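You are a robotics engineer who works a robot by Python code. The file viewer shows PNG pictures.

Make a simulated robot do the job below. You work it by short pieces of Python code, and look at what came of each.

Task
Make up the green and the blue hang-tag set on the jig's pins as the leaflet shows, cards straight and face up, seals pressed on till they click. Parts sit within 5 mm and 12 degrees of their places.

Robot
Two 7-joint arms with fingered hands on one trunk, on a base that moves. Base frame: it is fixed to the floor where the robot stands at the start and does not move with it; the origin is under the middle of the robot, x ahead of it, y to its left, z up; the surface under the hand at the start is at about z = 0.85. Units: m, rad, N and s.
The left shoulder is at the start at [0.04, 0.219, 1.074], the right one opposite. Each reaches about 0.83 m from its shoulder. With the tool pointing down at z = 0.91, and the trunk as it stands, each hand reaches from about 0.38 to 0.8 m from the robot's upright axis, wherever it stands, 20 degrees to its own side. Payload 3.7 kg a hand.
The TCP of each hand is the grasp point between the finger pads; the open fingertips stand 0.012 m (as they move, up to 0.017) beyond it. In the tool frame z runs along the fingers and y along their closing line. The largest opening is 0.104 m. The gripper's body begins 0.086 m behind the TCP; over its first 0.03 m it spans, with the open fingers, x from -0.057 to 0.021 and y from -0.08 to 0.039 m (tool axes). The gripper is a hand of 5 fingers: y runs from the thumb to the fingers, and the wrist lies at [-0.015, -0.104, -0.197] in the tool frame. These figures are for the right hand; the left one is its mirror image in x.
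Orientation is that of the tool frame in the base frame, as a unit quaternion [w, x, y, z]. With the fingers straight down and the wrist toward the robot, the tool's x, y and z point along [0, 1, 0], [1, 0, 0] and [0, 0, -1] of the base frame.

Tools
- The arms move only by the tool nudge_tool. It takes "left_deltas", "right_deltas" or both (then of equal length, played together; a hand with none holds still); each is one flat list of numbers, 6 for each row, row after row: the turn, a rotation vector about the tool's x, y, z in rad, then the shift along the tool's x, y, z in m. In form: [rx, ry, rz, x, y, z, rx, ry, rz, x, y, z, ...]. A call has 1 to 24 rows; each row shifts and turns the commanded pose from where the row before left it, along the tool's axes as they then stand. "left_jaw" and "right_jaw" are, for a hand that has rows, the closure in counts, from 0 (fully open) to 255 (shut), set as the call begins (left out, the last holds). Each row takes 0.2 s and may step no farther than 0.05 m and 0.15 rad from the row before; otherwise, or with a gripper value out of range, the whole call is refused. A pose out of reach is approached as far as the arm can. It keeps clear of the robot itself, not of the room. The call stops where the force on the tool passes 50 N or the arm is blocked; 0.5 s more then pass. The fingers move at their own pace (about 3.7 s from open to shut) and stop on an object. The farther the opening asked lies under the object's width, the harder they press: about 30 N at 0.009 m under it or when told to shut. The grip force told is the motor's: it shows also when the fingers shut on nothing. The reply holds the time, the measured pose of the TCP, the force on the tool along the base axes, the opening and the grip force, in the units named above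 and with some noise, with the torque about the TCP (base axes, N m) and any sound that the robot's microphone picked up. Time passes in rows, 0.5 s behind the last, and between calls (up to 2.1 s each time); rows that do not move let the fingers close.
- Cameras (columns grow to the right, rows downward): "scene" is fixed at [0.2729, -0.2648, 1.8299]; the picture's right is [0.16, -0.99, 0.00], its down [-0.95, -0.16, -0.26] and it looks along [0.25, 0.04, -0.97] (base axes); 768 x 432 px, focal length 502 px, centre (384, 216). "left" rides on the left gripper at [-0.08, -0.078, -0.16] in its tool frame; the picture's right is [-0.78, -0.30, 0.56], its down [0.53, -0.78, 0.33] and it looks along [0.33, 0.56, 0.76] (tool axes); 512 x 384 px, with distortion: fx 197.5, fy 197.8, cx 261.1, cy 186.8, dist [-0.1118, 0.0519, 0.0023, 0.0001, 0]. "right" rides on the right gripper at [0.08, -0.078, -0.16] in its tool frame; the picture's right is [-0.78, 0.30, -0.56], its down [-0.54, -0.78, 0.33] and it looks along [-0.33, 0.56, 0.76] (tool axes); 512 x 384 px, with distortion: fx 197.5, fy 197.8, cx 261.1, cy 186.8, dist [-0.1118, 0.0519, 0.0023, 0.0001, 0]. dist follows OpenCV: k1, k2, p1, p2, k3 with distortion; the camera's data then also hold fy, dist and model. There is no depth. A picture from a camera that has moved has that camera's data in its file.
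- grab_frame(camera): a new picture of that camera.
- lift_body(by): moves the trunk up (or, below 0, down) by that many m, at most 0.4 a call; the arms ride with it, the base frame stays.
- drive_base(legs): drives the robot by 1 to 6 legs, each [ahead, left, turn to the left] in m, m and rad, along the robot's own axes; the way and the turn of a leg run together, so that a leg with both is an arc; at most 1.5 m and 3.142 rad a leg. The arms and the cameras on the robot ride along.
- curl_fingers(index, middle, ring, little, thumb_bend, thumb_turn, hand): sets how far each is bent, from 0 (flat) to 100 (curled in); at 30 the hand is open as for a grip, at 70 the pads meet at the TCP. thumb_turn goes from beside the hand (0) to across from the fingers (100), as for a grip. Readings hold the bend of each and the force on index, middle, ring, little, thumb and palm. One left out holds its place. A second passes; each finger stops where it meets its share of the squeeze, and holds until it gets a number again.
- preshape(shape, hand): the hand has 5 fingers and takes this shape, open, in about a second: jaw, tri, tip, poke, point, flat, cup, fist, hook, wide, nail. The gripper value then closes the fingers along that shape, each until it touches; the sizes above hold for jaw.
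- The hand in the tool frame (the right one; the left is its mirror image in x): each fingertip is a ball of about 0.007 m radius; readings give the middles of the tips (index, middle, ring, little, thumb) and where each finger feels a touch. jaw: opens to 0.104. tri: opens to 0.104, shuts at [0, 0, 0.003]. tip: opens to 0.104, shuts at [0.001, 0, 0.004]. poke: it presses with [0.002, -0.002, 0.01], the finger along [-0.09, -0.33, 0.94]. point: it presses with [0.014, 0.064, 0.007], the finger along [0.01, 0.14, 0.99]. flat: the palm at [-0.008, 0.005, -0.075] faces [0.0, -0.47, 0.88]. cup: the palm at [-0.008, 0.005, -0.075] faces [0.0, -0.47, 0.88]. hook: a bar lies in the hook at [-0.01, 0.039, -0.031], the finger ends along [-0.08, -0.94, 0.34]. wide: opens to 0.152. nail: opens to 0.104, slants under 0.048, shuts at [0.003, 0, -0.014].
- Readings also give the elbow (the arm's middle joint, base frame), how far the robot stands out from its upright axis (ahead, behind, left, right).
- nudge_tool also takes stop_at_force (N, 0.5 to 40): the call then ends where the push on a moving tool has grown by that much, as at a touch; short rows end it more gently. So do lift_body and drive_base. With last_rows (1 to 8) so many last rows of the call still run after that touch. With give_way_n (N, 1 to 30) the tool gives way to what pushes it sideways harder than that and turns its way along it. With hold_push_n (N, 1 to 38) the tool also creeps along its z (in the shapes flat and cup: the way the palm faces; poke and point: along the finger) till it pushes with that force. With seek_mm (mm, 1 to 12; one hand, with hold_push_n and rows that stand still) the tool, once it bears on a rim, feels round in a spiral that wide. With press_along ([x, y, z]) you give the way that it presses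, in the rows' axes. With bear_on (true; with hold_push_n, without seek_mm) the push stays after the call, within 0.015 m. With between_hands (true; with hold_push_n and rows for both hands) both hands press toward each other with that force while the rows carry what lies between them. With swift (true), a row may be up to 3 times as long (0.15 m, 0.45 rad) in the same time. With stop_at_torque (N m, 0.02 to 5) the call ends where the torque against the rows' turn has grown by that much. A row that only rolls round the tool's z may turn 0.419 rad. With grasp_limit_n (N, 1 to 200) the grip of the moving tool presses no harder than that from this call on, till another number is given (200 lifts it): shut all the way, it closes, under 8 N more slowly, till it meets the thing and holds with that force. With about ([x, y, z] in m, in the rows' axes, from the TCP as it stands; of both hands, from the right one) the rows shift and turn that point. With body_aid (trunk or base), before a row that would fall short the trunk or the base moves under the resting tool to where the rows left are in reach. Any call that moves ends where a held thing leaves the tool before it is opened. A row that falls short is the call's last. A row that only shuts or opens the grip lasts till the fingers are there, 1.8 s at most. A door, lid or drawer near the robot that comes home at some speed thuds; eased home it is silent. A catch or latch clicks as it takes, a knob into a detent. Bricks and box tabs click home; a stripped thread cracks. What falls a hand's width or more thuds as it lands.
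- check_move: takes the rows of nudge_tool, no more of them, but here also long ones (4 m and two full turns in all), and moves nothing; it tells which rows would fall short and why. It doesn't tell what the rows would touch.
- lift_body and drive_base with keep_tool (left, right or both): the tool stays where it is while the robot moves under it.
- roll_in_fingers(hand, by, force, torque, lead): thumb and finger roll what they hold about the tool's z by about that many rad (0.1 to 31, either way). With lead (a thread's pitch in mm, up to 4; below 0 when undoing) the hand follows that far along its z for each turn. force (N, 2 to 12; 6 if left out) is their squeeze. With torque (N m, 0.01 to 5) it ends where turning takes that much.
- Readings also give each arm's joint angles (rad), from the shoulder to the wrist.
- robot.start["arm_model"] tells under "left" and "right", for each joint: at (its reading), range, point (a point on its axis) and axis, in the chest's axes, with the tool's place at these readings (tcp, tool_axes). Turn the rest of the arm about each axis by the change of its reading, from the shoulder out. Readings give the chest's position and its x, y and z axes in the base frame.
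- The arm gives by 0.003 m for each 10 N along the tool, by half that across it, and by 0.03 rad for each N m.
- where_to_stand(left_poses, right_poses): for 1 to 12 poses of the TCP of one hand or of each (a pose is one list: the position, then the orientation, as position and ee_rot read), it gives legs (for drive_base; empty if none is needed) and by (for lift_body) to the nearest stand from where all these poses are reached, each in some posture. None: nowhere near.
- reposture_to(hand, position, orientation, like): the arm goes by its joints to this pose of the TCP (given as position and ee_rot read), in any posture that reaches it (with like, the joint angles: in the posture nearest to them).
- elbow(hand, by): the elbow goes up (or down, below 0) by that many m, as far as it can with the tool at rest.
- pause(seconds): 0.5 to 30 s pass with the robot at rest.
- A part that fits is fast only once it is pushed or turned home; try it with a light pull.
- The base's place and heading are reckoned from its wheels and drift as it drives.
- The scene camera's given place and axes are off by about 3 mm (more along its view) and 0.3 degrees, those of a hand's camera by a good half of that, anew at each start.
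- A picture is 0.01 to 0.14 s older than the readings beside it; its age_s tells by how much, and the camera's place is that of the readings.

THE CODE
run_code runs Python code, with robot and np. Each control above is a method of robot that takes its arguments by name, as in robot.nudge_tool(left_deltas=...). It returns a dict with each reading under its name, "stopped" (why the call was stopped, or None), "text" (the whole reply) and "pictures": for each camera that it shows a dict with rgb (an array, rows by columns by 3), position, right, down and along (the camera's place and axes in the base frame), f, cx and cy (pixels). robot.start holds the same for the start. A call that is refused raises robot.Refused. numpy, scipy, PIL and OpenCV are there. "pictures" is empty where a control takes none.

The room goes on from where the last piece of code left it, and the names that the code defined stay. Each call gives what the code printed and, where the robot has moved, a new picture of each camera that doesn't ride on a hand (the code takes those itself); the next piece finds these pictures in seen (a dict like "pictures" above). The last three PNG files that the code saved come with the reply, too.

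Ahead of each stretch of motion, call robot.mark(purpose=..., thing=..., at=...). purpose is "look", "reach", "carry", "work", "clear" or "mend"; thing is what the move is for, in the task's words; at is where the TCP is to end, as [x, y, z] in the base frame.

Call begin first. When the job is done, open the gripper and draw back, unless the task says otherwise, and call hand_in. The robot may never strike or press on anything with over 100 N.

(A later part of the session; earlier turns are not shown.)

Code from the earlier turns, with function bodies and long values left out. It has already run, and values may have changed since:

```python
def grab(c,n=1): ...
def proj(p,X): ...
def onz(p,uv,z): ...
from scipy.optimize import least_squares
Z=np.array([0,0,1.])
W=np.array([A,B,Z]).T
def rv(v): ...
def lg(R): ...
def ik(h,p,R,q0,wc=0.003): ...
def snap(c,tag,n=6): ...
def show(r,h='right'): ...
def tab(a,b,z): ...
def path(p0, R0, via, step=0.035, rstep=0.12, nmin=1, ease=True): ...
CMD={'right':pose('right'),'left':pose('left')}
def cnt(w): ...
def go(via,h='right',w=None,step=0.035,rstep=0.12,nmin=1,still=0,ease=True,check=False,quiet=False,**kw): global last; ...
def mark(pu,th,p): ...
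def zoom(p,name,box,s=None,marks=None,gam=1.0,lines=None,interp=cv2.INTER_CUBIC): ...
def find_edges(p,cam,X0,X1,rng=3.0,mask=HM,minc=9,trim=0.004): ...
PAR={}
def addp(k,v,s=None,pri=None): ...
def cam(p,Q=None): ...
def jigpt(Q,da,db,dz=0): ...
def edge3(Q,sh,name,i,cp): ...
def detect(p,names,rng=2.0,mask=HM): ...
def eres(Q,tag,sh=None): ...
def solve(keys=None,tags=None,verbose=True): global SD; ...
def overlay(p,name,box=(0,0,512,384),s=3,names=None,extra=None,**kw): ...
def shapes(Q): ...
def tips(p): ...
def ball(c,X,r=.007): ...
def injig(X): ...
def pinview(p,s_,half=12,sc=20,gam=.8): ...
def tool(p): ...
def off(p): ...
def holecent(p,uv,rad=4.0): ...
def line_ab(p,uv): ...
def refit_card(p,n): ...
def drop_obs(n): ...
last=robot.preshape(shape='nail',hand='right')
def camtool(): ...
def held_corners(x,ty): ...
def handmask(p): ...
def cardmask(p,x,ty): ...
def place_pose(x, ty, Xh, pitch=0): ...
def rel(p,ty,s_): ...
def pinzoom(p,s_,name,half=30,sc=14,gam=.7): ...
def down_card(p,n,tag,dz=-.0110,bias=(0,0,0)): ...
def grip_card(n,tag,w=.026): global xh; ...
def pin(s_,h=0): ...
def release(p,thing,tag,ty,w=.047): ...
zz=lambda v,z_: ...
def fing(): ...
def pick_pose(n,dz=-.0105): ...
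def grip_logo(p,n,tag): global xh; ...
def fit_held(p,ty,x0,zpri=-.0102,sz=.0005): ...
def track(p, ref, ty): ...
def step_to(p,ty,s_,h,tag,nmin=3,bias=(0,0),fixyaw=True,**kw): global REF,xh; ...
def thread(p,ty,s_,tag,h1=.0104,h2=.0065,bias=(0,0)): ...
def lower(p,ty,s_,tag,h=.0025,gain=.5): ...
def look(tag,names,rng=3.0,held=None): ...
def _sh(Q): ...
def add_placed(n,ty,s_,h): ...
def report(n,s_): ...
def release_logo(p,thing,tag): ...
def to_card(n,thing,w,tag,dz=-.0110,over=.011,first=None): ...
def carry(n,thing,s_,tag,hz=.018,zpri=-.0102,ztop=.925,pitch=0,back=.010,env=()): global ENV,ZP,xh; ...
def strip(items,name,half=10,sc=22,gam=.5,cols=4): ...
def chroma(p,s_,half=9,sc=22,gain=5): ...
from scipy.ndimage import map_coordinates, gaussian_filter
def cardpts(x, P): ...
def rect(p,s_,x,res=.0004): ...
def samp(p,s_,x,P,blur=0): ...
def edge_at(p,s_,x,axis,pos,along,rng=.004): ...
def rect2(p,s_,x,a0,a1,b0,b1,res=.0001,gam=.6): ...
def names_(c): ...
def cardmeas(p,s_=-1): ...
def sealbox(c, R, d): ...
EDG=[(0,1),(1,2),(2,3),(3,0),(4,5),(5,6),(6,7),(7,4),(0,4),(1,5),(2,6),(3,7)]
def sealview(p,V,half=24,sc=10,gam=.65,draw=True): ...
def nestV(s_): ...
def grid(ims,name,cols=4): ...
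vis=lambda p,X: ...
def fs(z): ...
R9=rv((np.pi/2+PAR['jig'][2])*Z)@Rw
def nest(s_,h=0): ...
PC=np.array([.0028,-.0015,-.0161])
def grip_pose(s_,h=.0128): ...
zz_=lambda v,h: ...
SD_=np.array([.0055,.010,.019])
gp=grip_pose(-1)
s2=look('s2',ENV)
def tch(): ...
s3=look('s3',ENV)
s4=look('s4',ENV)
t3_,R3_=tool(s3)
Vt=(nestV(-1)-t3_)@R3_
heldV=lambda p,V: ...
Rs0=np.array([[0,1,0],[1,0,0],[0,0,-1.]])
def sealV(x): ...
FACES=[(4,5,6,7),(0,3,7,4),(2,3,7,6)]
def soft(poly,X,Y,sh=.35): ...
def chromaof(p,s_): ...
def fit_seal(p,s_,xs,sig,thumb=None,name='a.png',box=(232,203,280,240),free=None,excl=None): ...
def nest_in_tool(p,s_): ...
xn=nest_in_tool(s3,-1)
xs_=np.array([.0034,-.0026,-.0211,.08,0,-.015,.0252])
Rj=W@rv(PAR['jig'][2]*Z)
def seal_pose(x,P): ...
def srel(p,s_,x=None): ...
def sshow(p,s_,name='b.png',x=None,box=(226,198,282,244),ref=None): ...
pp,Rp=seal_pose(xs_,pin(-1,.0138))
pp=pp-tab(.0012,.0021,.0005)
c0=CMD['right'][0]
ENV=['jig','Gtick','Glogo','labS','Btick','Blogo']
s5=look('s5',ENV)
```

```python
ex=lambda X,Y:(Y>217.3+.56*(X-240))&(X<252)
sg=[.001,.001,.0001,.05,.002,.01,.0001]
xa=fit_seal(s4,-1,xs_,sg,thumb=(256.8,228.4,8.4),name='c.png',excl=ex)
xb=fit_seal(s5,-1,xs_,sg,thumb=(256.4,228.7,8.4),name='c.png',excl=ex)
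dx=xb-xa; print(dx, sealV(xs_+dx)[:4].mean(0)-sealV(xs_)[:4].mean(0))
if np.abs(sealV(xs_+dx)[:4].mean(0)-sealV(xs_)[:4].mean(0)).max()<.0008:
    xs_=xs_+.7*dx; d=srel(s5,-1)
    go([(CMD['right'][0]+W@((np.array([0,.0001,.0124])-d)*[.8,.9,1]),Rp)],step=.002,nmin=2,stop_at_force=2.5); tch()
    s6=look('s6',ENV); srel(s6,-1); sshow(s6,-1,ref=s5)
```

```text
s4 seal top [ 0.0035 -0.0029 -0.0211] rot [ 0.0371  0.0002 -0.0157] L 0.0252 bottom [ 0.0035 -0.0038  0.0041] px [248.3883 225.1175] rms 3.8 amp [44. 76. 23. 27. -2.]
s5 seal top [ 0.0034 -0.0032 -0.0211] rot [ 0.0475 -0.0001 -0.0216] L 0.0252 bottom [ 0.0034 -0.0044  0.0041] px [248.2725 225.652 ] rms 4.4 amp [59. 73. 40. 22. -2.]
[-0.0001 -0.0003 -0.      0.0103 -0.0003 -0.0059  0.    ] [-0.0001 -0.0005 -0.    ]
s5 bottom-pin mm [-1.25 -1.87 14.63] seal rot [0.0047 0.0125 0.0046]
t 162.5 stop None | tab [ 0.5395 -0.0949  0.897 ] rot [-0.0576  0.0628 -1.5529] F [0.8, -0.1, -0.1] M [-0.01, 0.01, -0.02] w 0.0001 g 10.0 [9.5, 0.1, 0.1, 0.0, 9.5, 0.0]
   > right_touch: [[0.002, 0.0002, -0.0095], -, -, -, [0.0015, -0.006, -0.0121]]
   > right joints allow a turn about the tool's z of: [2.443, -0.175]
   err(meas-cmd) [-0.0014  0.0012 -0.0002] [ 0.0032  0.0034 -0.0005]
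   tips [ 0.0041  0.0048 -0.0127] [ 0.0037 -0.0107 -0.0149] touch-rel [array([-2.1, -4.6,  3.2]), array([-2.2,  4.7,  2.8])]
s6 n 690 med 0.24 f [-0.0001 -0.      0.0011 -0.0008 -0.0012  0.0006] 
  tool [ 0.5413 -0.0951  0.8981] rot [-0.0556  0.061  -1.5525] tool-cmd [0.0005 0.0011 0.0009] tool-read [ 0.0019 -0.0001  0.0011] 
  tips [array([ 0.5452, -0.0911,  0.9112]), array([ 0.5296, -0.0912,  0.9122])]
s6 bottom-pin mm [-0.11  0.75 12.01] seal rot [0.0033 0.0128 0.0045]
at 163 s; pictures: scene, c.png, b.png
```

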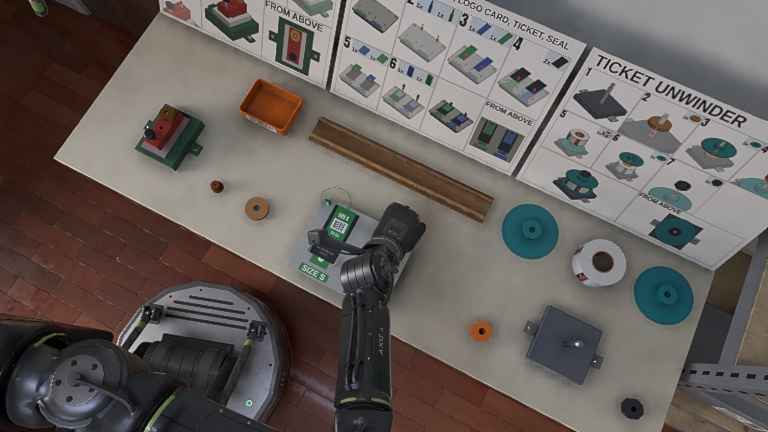

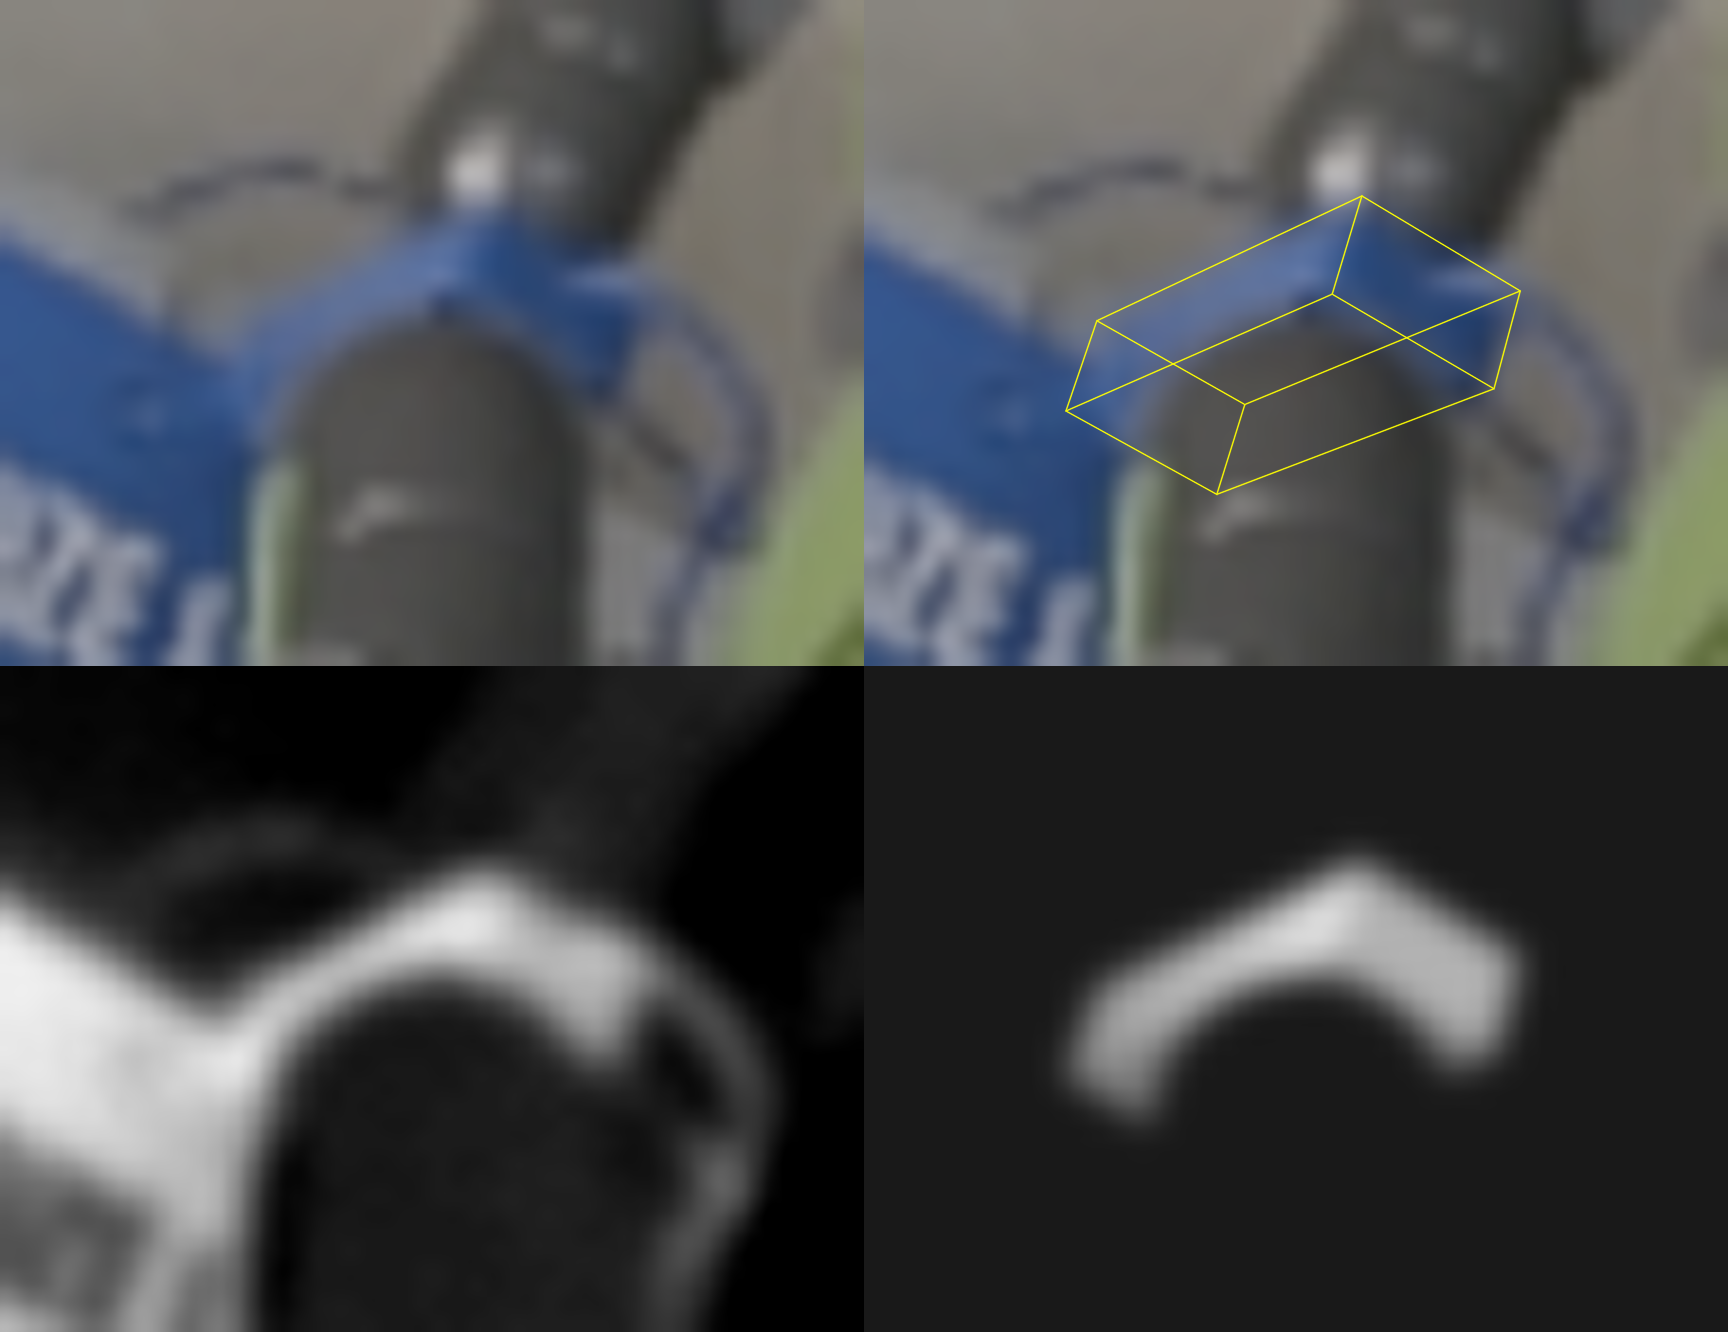

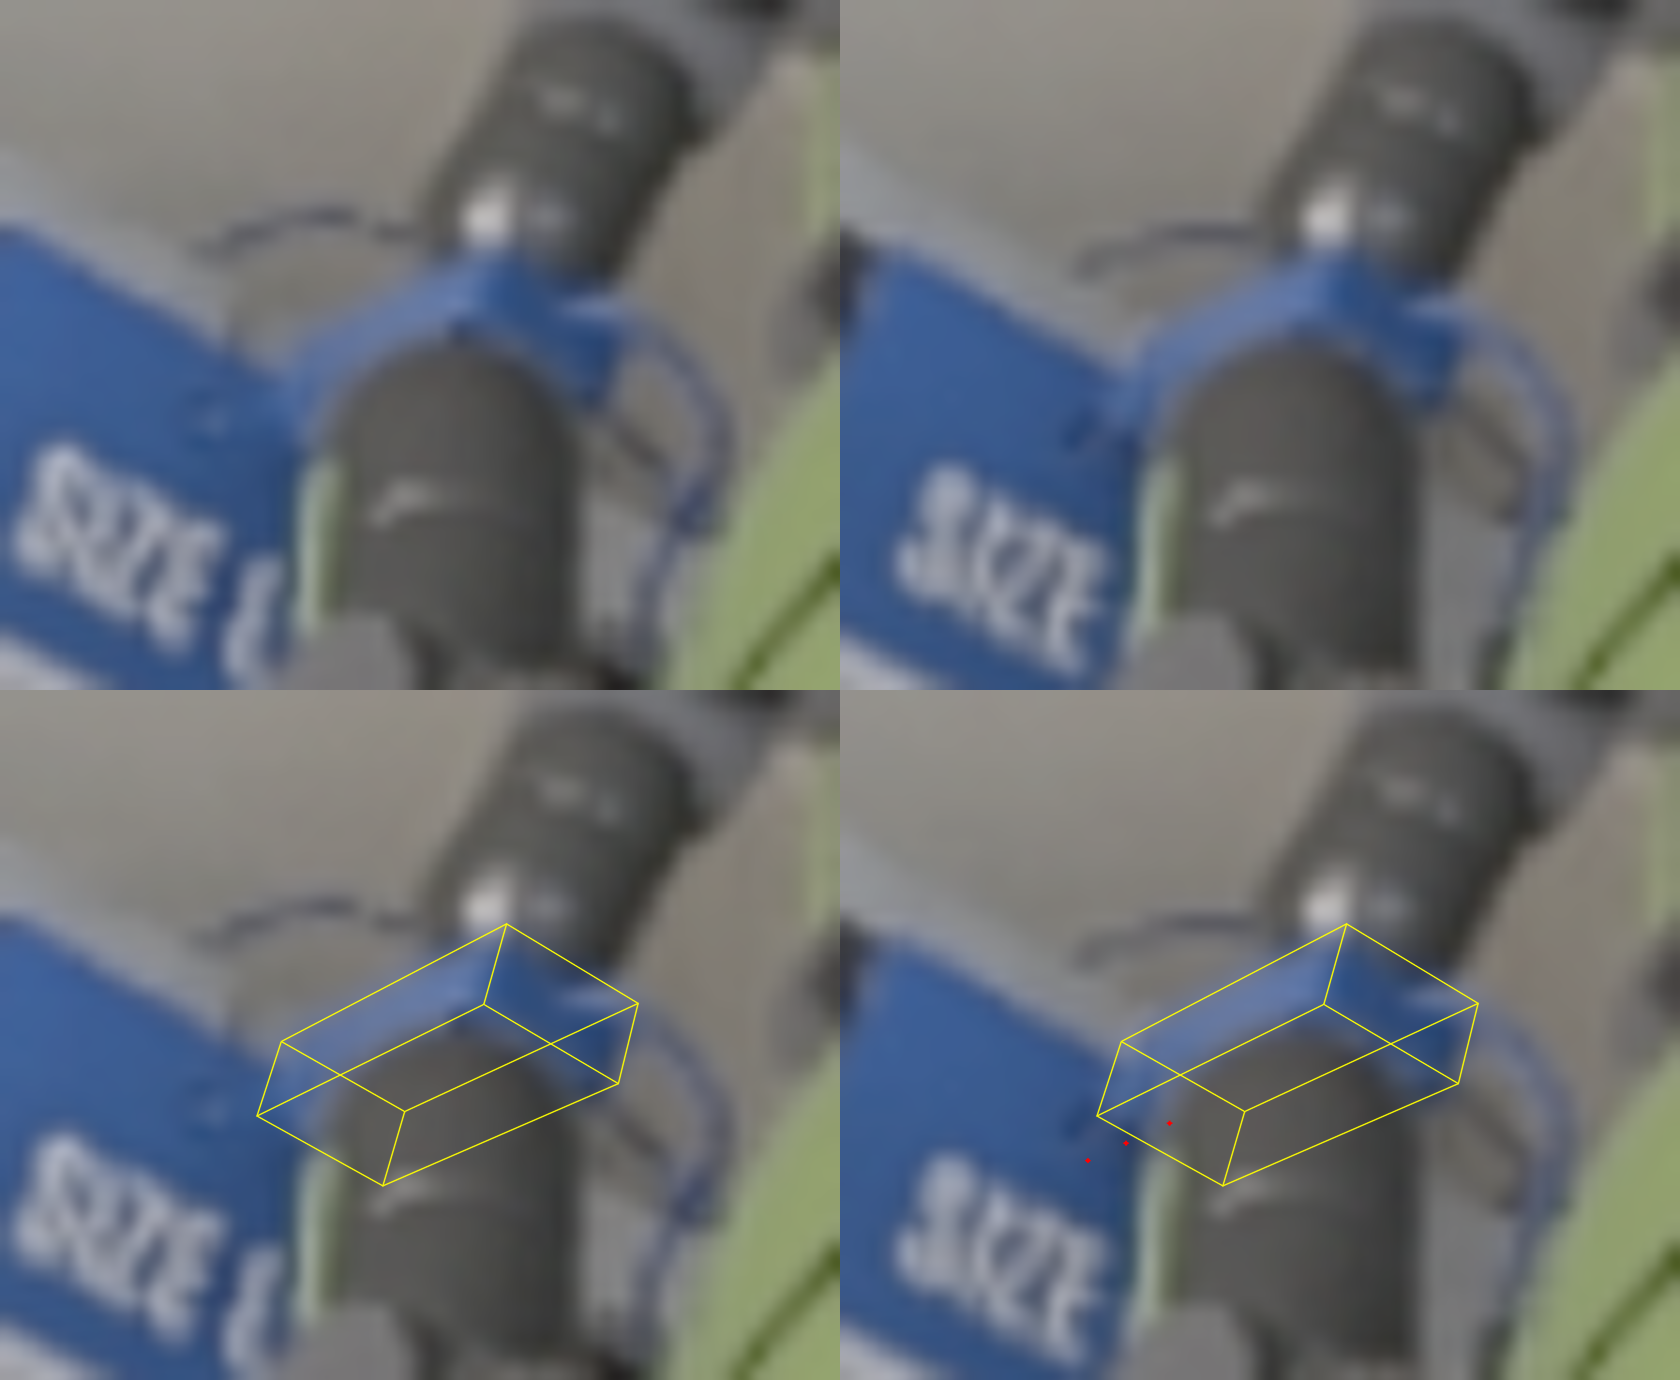

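```python
s6['rgb']=grab('right',30)['rgb']
def lum(p,box,s,lo,hi,wts=(.299,.587,.114),**kw):
    y=p['rgb'].astype(float)@np.array(wts); q={'rgb':np.repeat(np.clip((y-lo)/(hi-lo)*255,0,255)[...,None],3,2).astype('u1')}; return zoom(q,None,box,s,**kw)
xt=xs_.copy(); xt[1]=-.0028; xt[3]=.056
u=proj(camtool(),sealV(xt)); bx=(236,210,264,236); print(sealV(xt)[:4].mean(0))
grid([lum(q,bx,22,30,125,lines=[u[list(e)] for e in EDG] if dr_ else None,marks=proj(cam(q),[pin(-1,h) for h in (0,.005,.0105)]) if dr_ and q is not s4 else None) for dr_ in (0,1) for q in (s4,s5,s6)],'a.png',3); srel(s6,-1,xt)
```

```text
[ 0.0033 -0.0042  0.0041]
s6 bottom-pin mm [ 0.68  0.74 12.01] seal rot [ 0.0031 -0.0184  0.0045]
at 163 s; pictures: a.png
```

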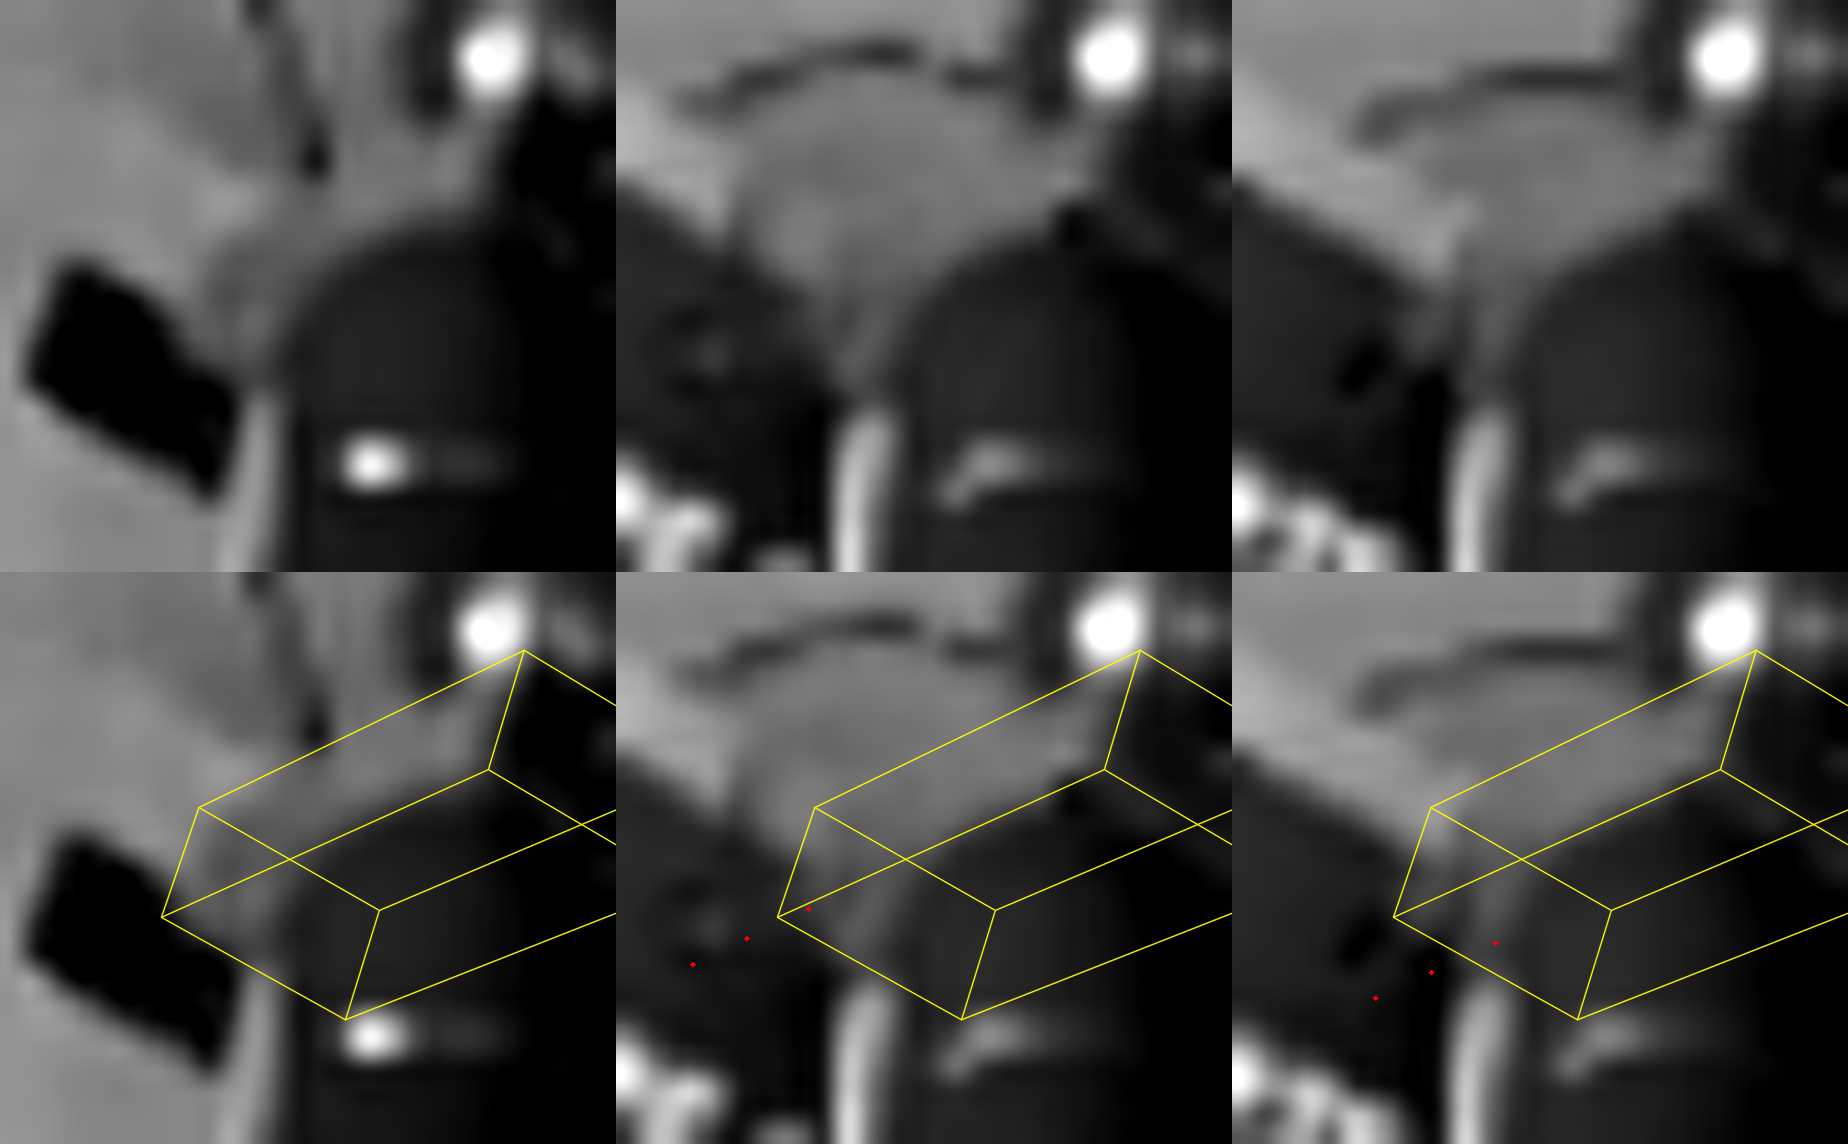

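```python
xs_=xt.copy(); xs_[0]-=.0002; xs_[6]=.025
go([(CMD['right'][0]+W@np.array([-.00035,-.00035,-.0007]),Rp)],nmin=1,stop_at_force=2.5); tch()
s7=look('s7',ENV); d=srel(s7,-1)
if np.hypot(*d[:2])<.0006:
    mark('work','blue seal',seal_pose(xs_,pin(-1,.002))[0])
    go([(CMD['right'][0]-(d[2]-.0068)*Z,Rp)],step=.001,ease=False,stop_at_force=2.5); tch()
    s8=look('s8',ENV); srel(s8,-1); sshow(s8,-1,ref=s7)
else: sshow(s7,-1,ref=s6)
```

```text
t 163.0 stop None | tab [ 0.5393 -0.0949  0.8969] rot [-0.0576  0.0628 -1.5529] F [0.3, 0.8, 0.0] M [0.02, -0.02, 0.02] w 0.0001 g 10.5 [9.5, 0.0, 0.1, 0.1, 9.5, 0.0]
   > right_touch: [[0.0027, 0.0004, -0.0107], -, -, -, [0.0021, -0.0056, -0.0125]]
   > right joints allow a turn about the tool's z of: [2.443, -0.175]
   err(meas-cmd) [-0.0011  0.0017  0.0004] [ 0.0032  0.0034 -0.0005]
   tips [ 0.0041  0.0048 -0.0127] [ 0.0037 -0.0107 -0.0149] touch-rel [array([-1.4, -4.4,  2. ]), array([-1.6,  5.1,  2.4])]
s7 n 686 med 0.23 f [-0.0001 -0.0001  0.0009 -0.0005 -0.0018  0.0006] 
  tool [ 0.5412 -0.0949  0.898 ] rot [-0.0555  0.0618 -1.5536] tool-cmd [0.0008 0.0017 0.0015] tool-read [ 0.0019 -0.      0.0011] 
  tips [array([ 0.5452, -0.0909,  0.9111]), array([ 0.5295, -0.091 ,  0.9121])]
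s7 bottom-pin mm [ 0.6   0.73 12.13] seal rot [ 0.0035 -0.0189  0.0056]
at 163 s; pictures: scene, b.png
```

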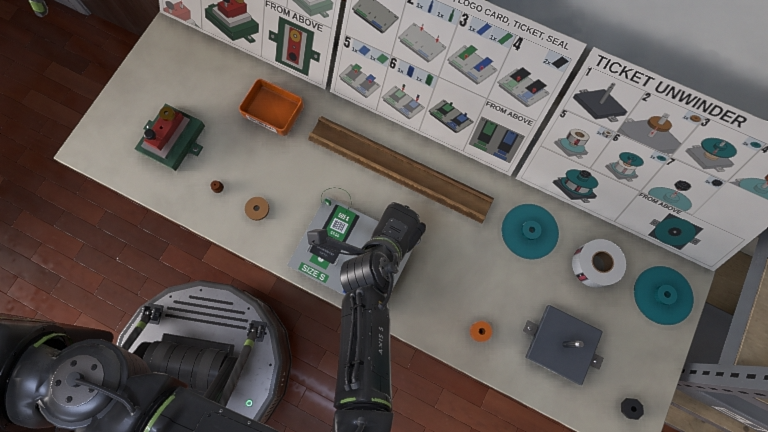

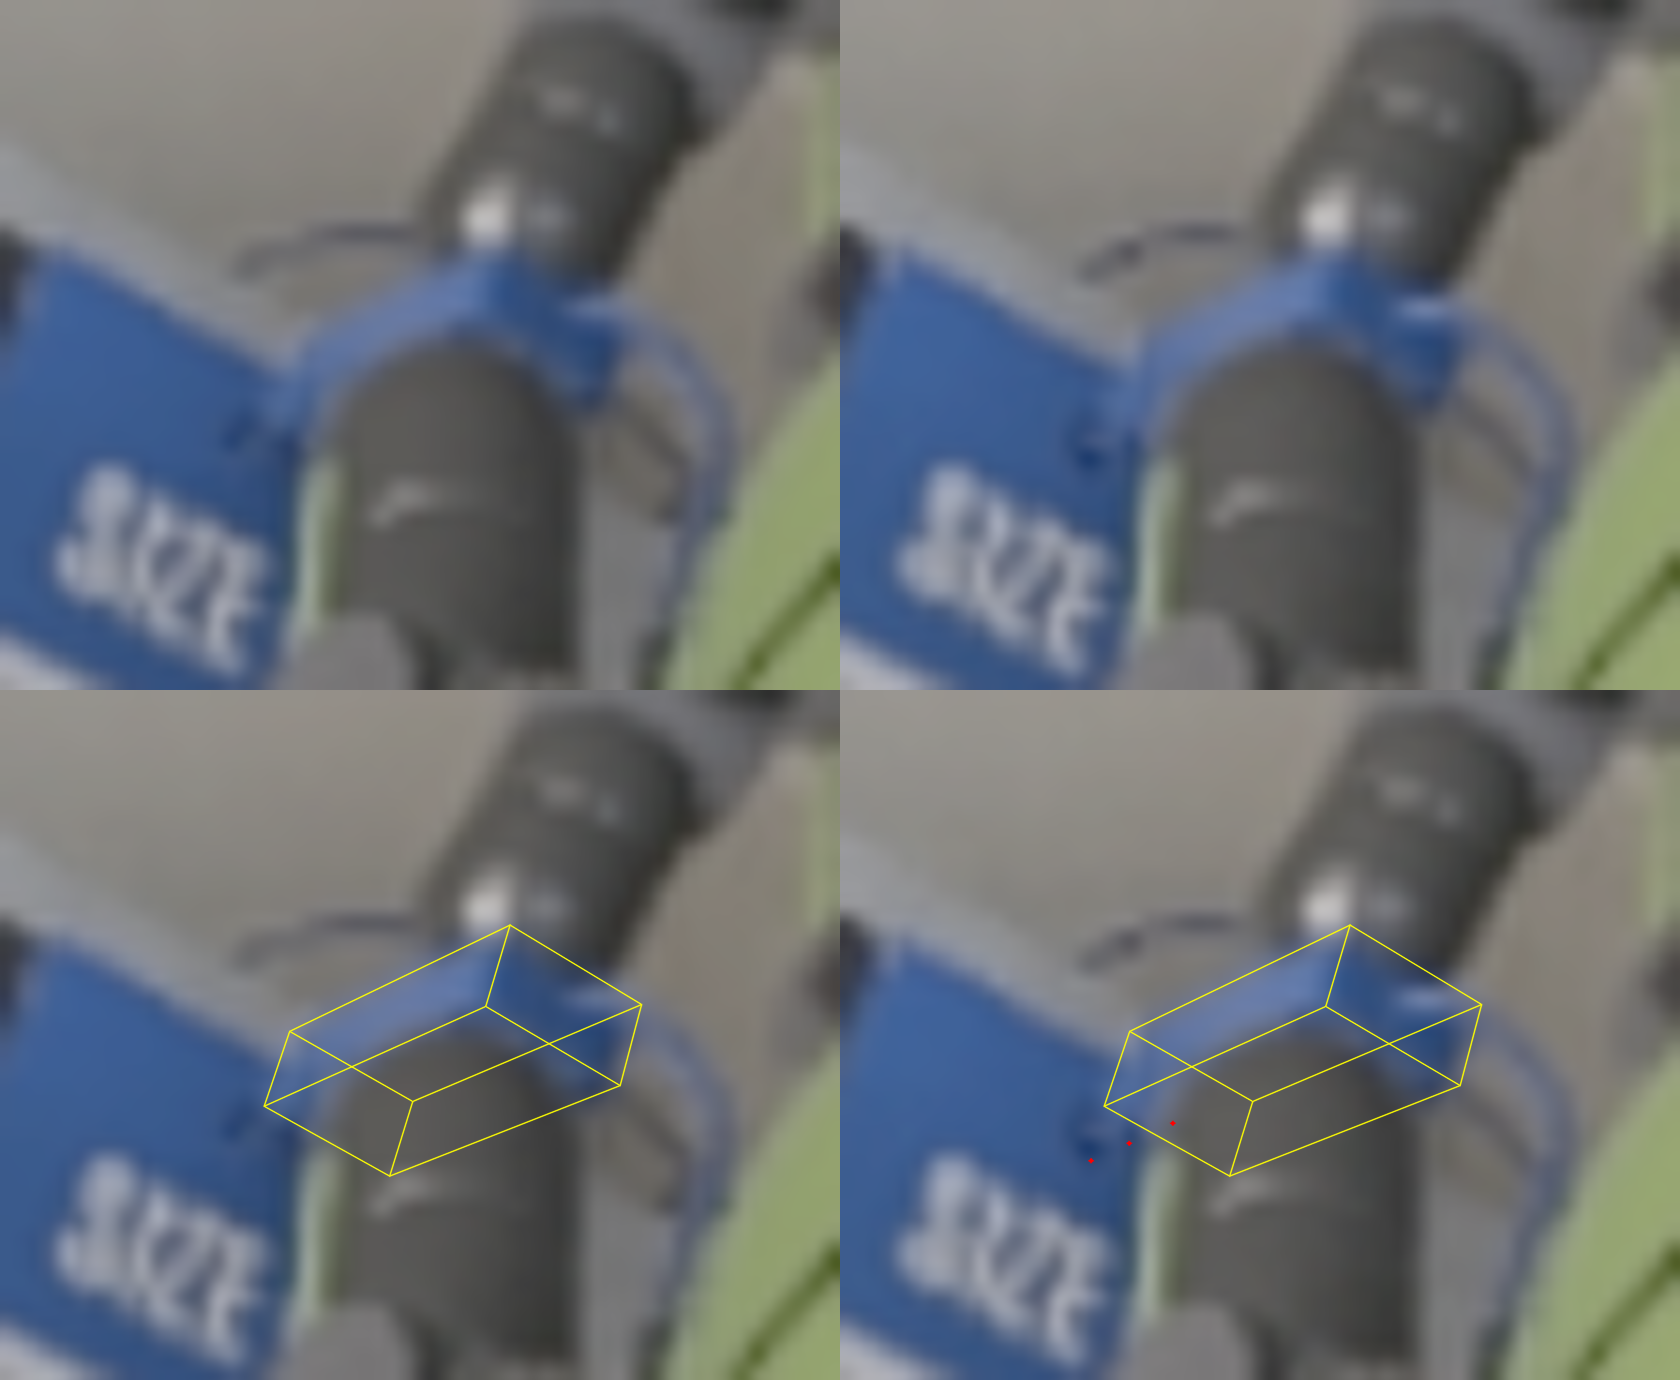

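```python
mark('work','blue seal',seal_pose(xs_,pin(-1,.002))[0]); c0=CMD['right'][0]
go([(c0+W@np.array([-.0002,-.00015,-.0009]),Rp),(c0+W@np.array([-.0002,-.00015,-.0047]),Rp)],step=.001,ease=False,stop_at_force=2.5); tch()
s8=look('s8',ENV); srel(s8,-1); sshow(s8,-1,ref=s7)
```

```text
t 164.2 stop None | tab [ 0.5384 -0.0967  0.8919] rot [-0.0576  0.0628 -1.5529] F [0.8, 0.0, 0.0] M [-0.01, 0.01, -0.01] w 0.0 g 10.3 [10.0, 0.0, 0.0, 0.0, 9.5, 0.0]
   > right_touch: [[0.0011, -0.0008, -0.01], -, -, -, [0.0024, -0.0063, -0.0119]]
   > right joints allow a turn about the tool's z of: [2.443, -0.175]
   err(meas-cmd) [-0.0018 -0.      0.0001] [ 0.0032  0.0034 -0.0005]
   tips [ 0.0041  0.0048 -0.0127] [ 0.0029 -0.0118 -0.015 ] touch-rel [array([-3. , -5.6,  2.7]), array([-0.5,  5.5,  3.1])]
s8 n 684 med 0.23 f [ 0.001  -0.0017 -0.      0.0003 -0.0009 -0.    ] 
  tool [ 0.5408 -0.095   0.893 ] rot [-0.054   0.0634 -1.5533] tool-cmd [0.0005 0.0017 0.0012] tool-read [0.0023 0.0017 0.0011] 
  tips [array([ 0.5447, -0.0911,  0.9061]), array([ 0.5279, -0.092 ,  0.9071])]
s8 bottom-pin mm [0.13 0.6  7.11] seal rot [ 0.0056 -0.019   0.0054]
at 164 s; pictures: scene, b.png
```

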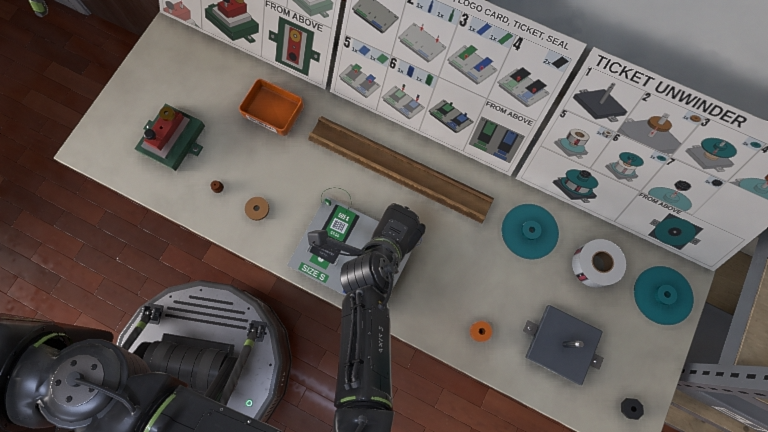

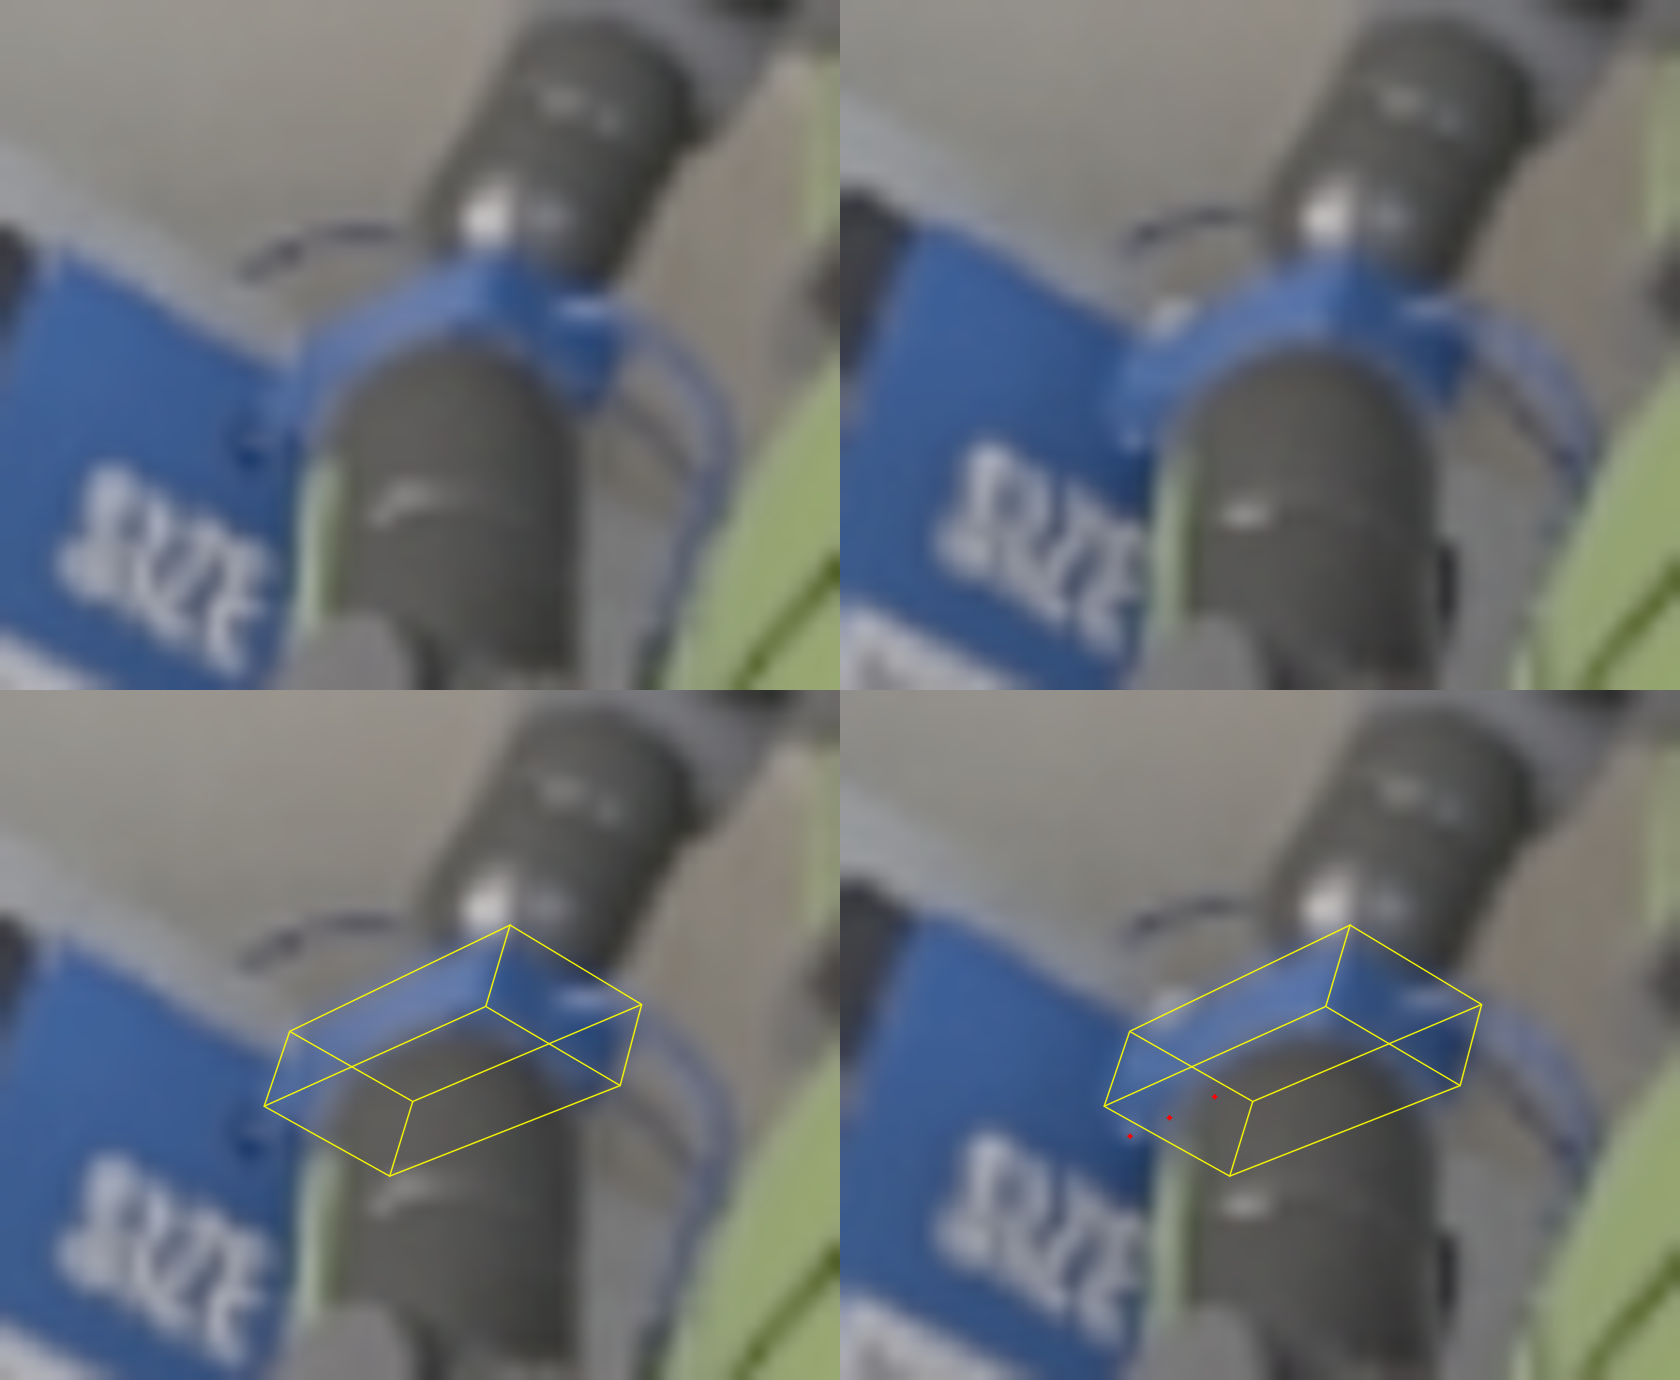

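```python
c0=CMD['right'][0]
go([(c0+W@np.array([-.0005,-.0005,-.001]),Rp),(c0+W@np.array([-.0005,-.0005,-.009]),Rp)],step=.001,ease=False,stop_at_force=10); tch(); print(last['text'][:200]); print({k:v for k,v in last.items() if 'left' not in k and k not in('text','pictures')})
s9=look('s9',ENV); srel(s9,-1); sshow(s9,-1,ref=s8)
```

```text
t 167.1 stop stopped in row 10 (right hand): the force on the tool changed by as much as was asked; the commanded pose now lies on the row's line, as far along as the tool got | tab [ 0.5406 -0.0962  0.8887] rot [-0.0576  0.0628 -1.5529] F [0.6, -0.3, 2.2] M [0.0, 0.03, 0.02] w 0.0009 g 10.1 [10.1, 0.1, 0.1, 0.0, 9.2, 0.0]
   > right_touch: [[0.0012, -0.0009, -0.0115], -, -, -, [0.0011, -0.0071, -0.0108]]
   > right joints allow a turn about the tool's z of: [2.443, -0.175]
   > heard: snap
   > stopped in row 10 (right hand): the force on the tool changed by as much as was asked; the commanded pose now lies on the row's line, as far along as the tool got
   err(meas-cmd) [0. 0. 0.] [0. 0. 0.]
   tips [ 0.0047  0.0055 -0.0135] [ 0.0029 -0.0118 -0.015 ] touch-rel [array([-3.5, -6.4,  2. ]), array([-1.8,  4.7,  4.2])]
   !! heard: snap
t: 167.1
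left_position: [0.7039, 0.2744, 1.2238]
left_ee_rot: [-0.001, 0.706, 0.708, 0.0]
left_ft_force: [-0.8, 0.0, 0.2]
left_moment: [0.02, -0.01, -0.02]
left_width: 0.1034
left_gripper_force: 0.1
l
{'stopped': "stopped in row 10 (right hand): the force on the tool changed by as much as was asked; the commanded pose now lies on the row's line, as far along as the tool got", 't': 167.1, 'right_position': [0.4862, -0.2552, 0.8887], 'right_ee_rot': [0.03, 0.811, 0.583, 0.024], 'right_ft_force': [0.6, -0.3, 2.2], 'right_moment': [0.0, 0.03, 0.02], 'right_width': 0.0009, 'right_gripper_force': 10.1, 'right_shape': 'nail', 'right_bend': [76.0, 100.0, 100.0, 100.0, 50.0, 100.0], 'right_finger forces': [10.1, 0.1, 0.1, 0.0, 9.2, 0.0], 'right_fingertips': [[0.0047, 0.0055, -0.0135], [-0.0082, -0.003, -0.0584], [-0.0241, -0.0049, -0.0655], [-0.0371, -0.0056, -0.0695], [0.0029, -0.0118, -0.015]], 'right_touch': [[0.0012, -0.0009, -0.0115], None, None, None, [0.0011, -0.0071, -0.0108]], 'right_joint angles': [1.349, 1.845, -1.812, 1.976, 0.82, -0.552, 0.918], 'right_elbow': [0.1036, -0.2505, 1.2034], "right joints allow a turn about the tool's z of": [2.443, -0.175], 'robot x, y, heading': [0.1277, 0.2802, 0.007], 'stands out': [0.652, 0.32, 0.317, 0.599], 'chest position': [0.1288, 0.2773, 1.1954], 'chest axes': [[1.0, 0.0015, -0.0014], [-0.0015, 1.0, 0.002], [0.0014, -0.002, 1.0]], 'heard': 'snap', 'stopped in row 10 (right hand)': "the force on the tool changed by as much as was asked; the commanded pose now lies on the row's line, as far along as the tool got"}
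s9 n 685 med 0.22 f [ 0.0014 -0.001   0.0009 -0.0006 -0.0005  0.0001] 
  tool [ 0.542  -0.0949  0.889 ] rot [-0.0542  0.0627 -1.5533] tool-cmd [0.0014 0.0014 0.0003] tool-read [0.0014 0.0014 0.0003] 
  tips [array([ 0.5465, -0.0903,  0.9029]), array([ 0.5291, -0.0918,  0.9031])]
s9 bottom-pin mm [1.33 0.75 3.13] seal rot [ 0.0049 -0.0187  0.0053]
at 167 s; pictures: scene, b.png
```

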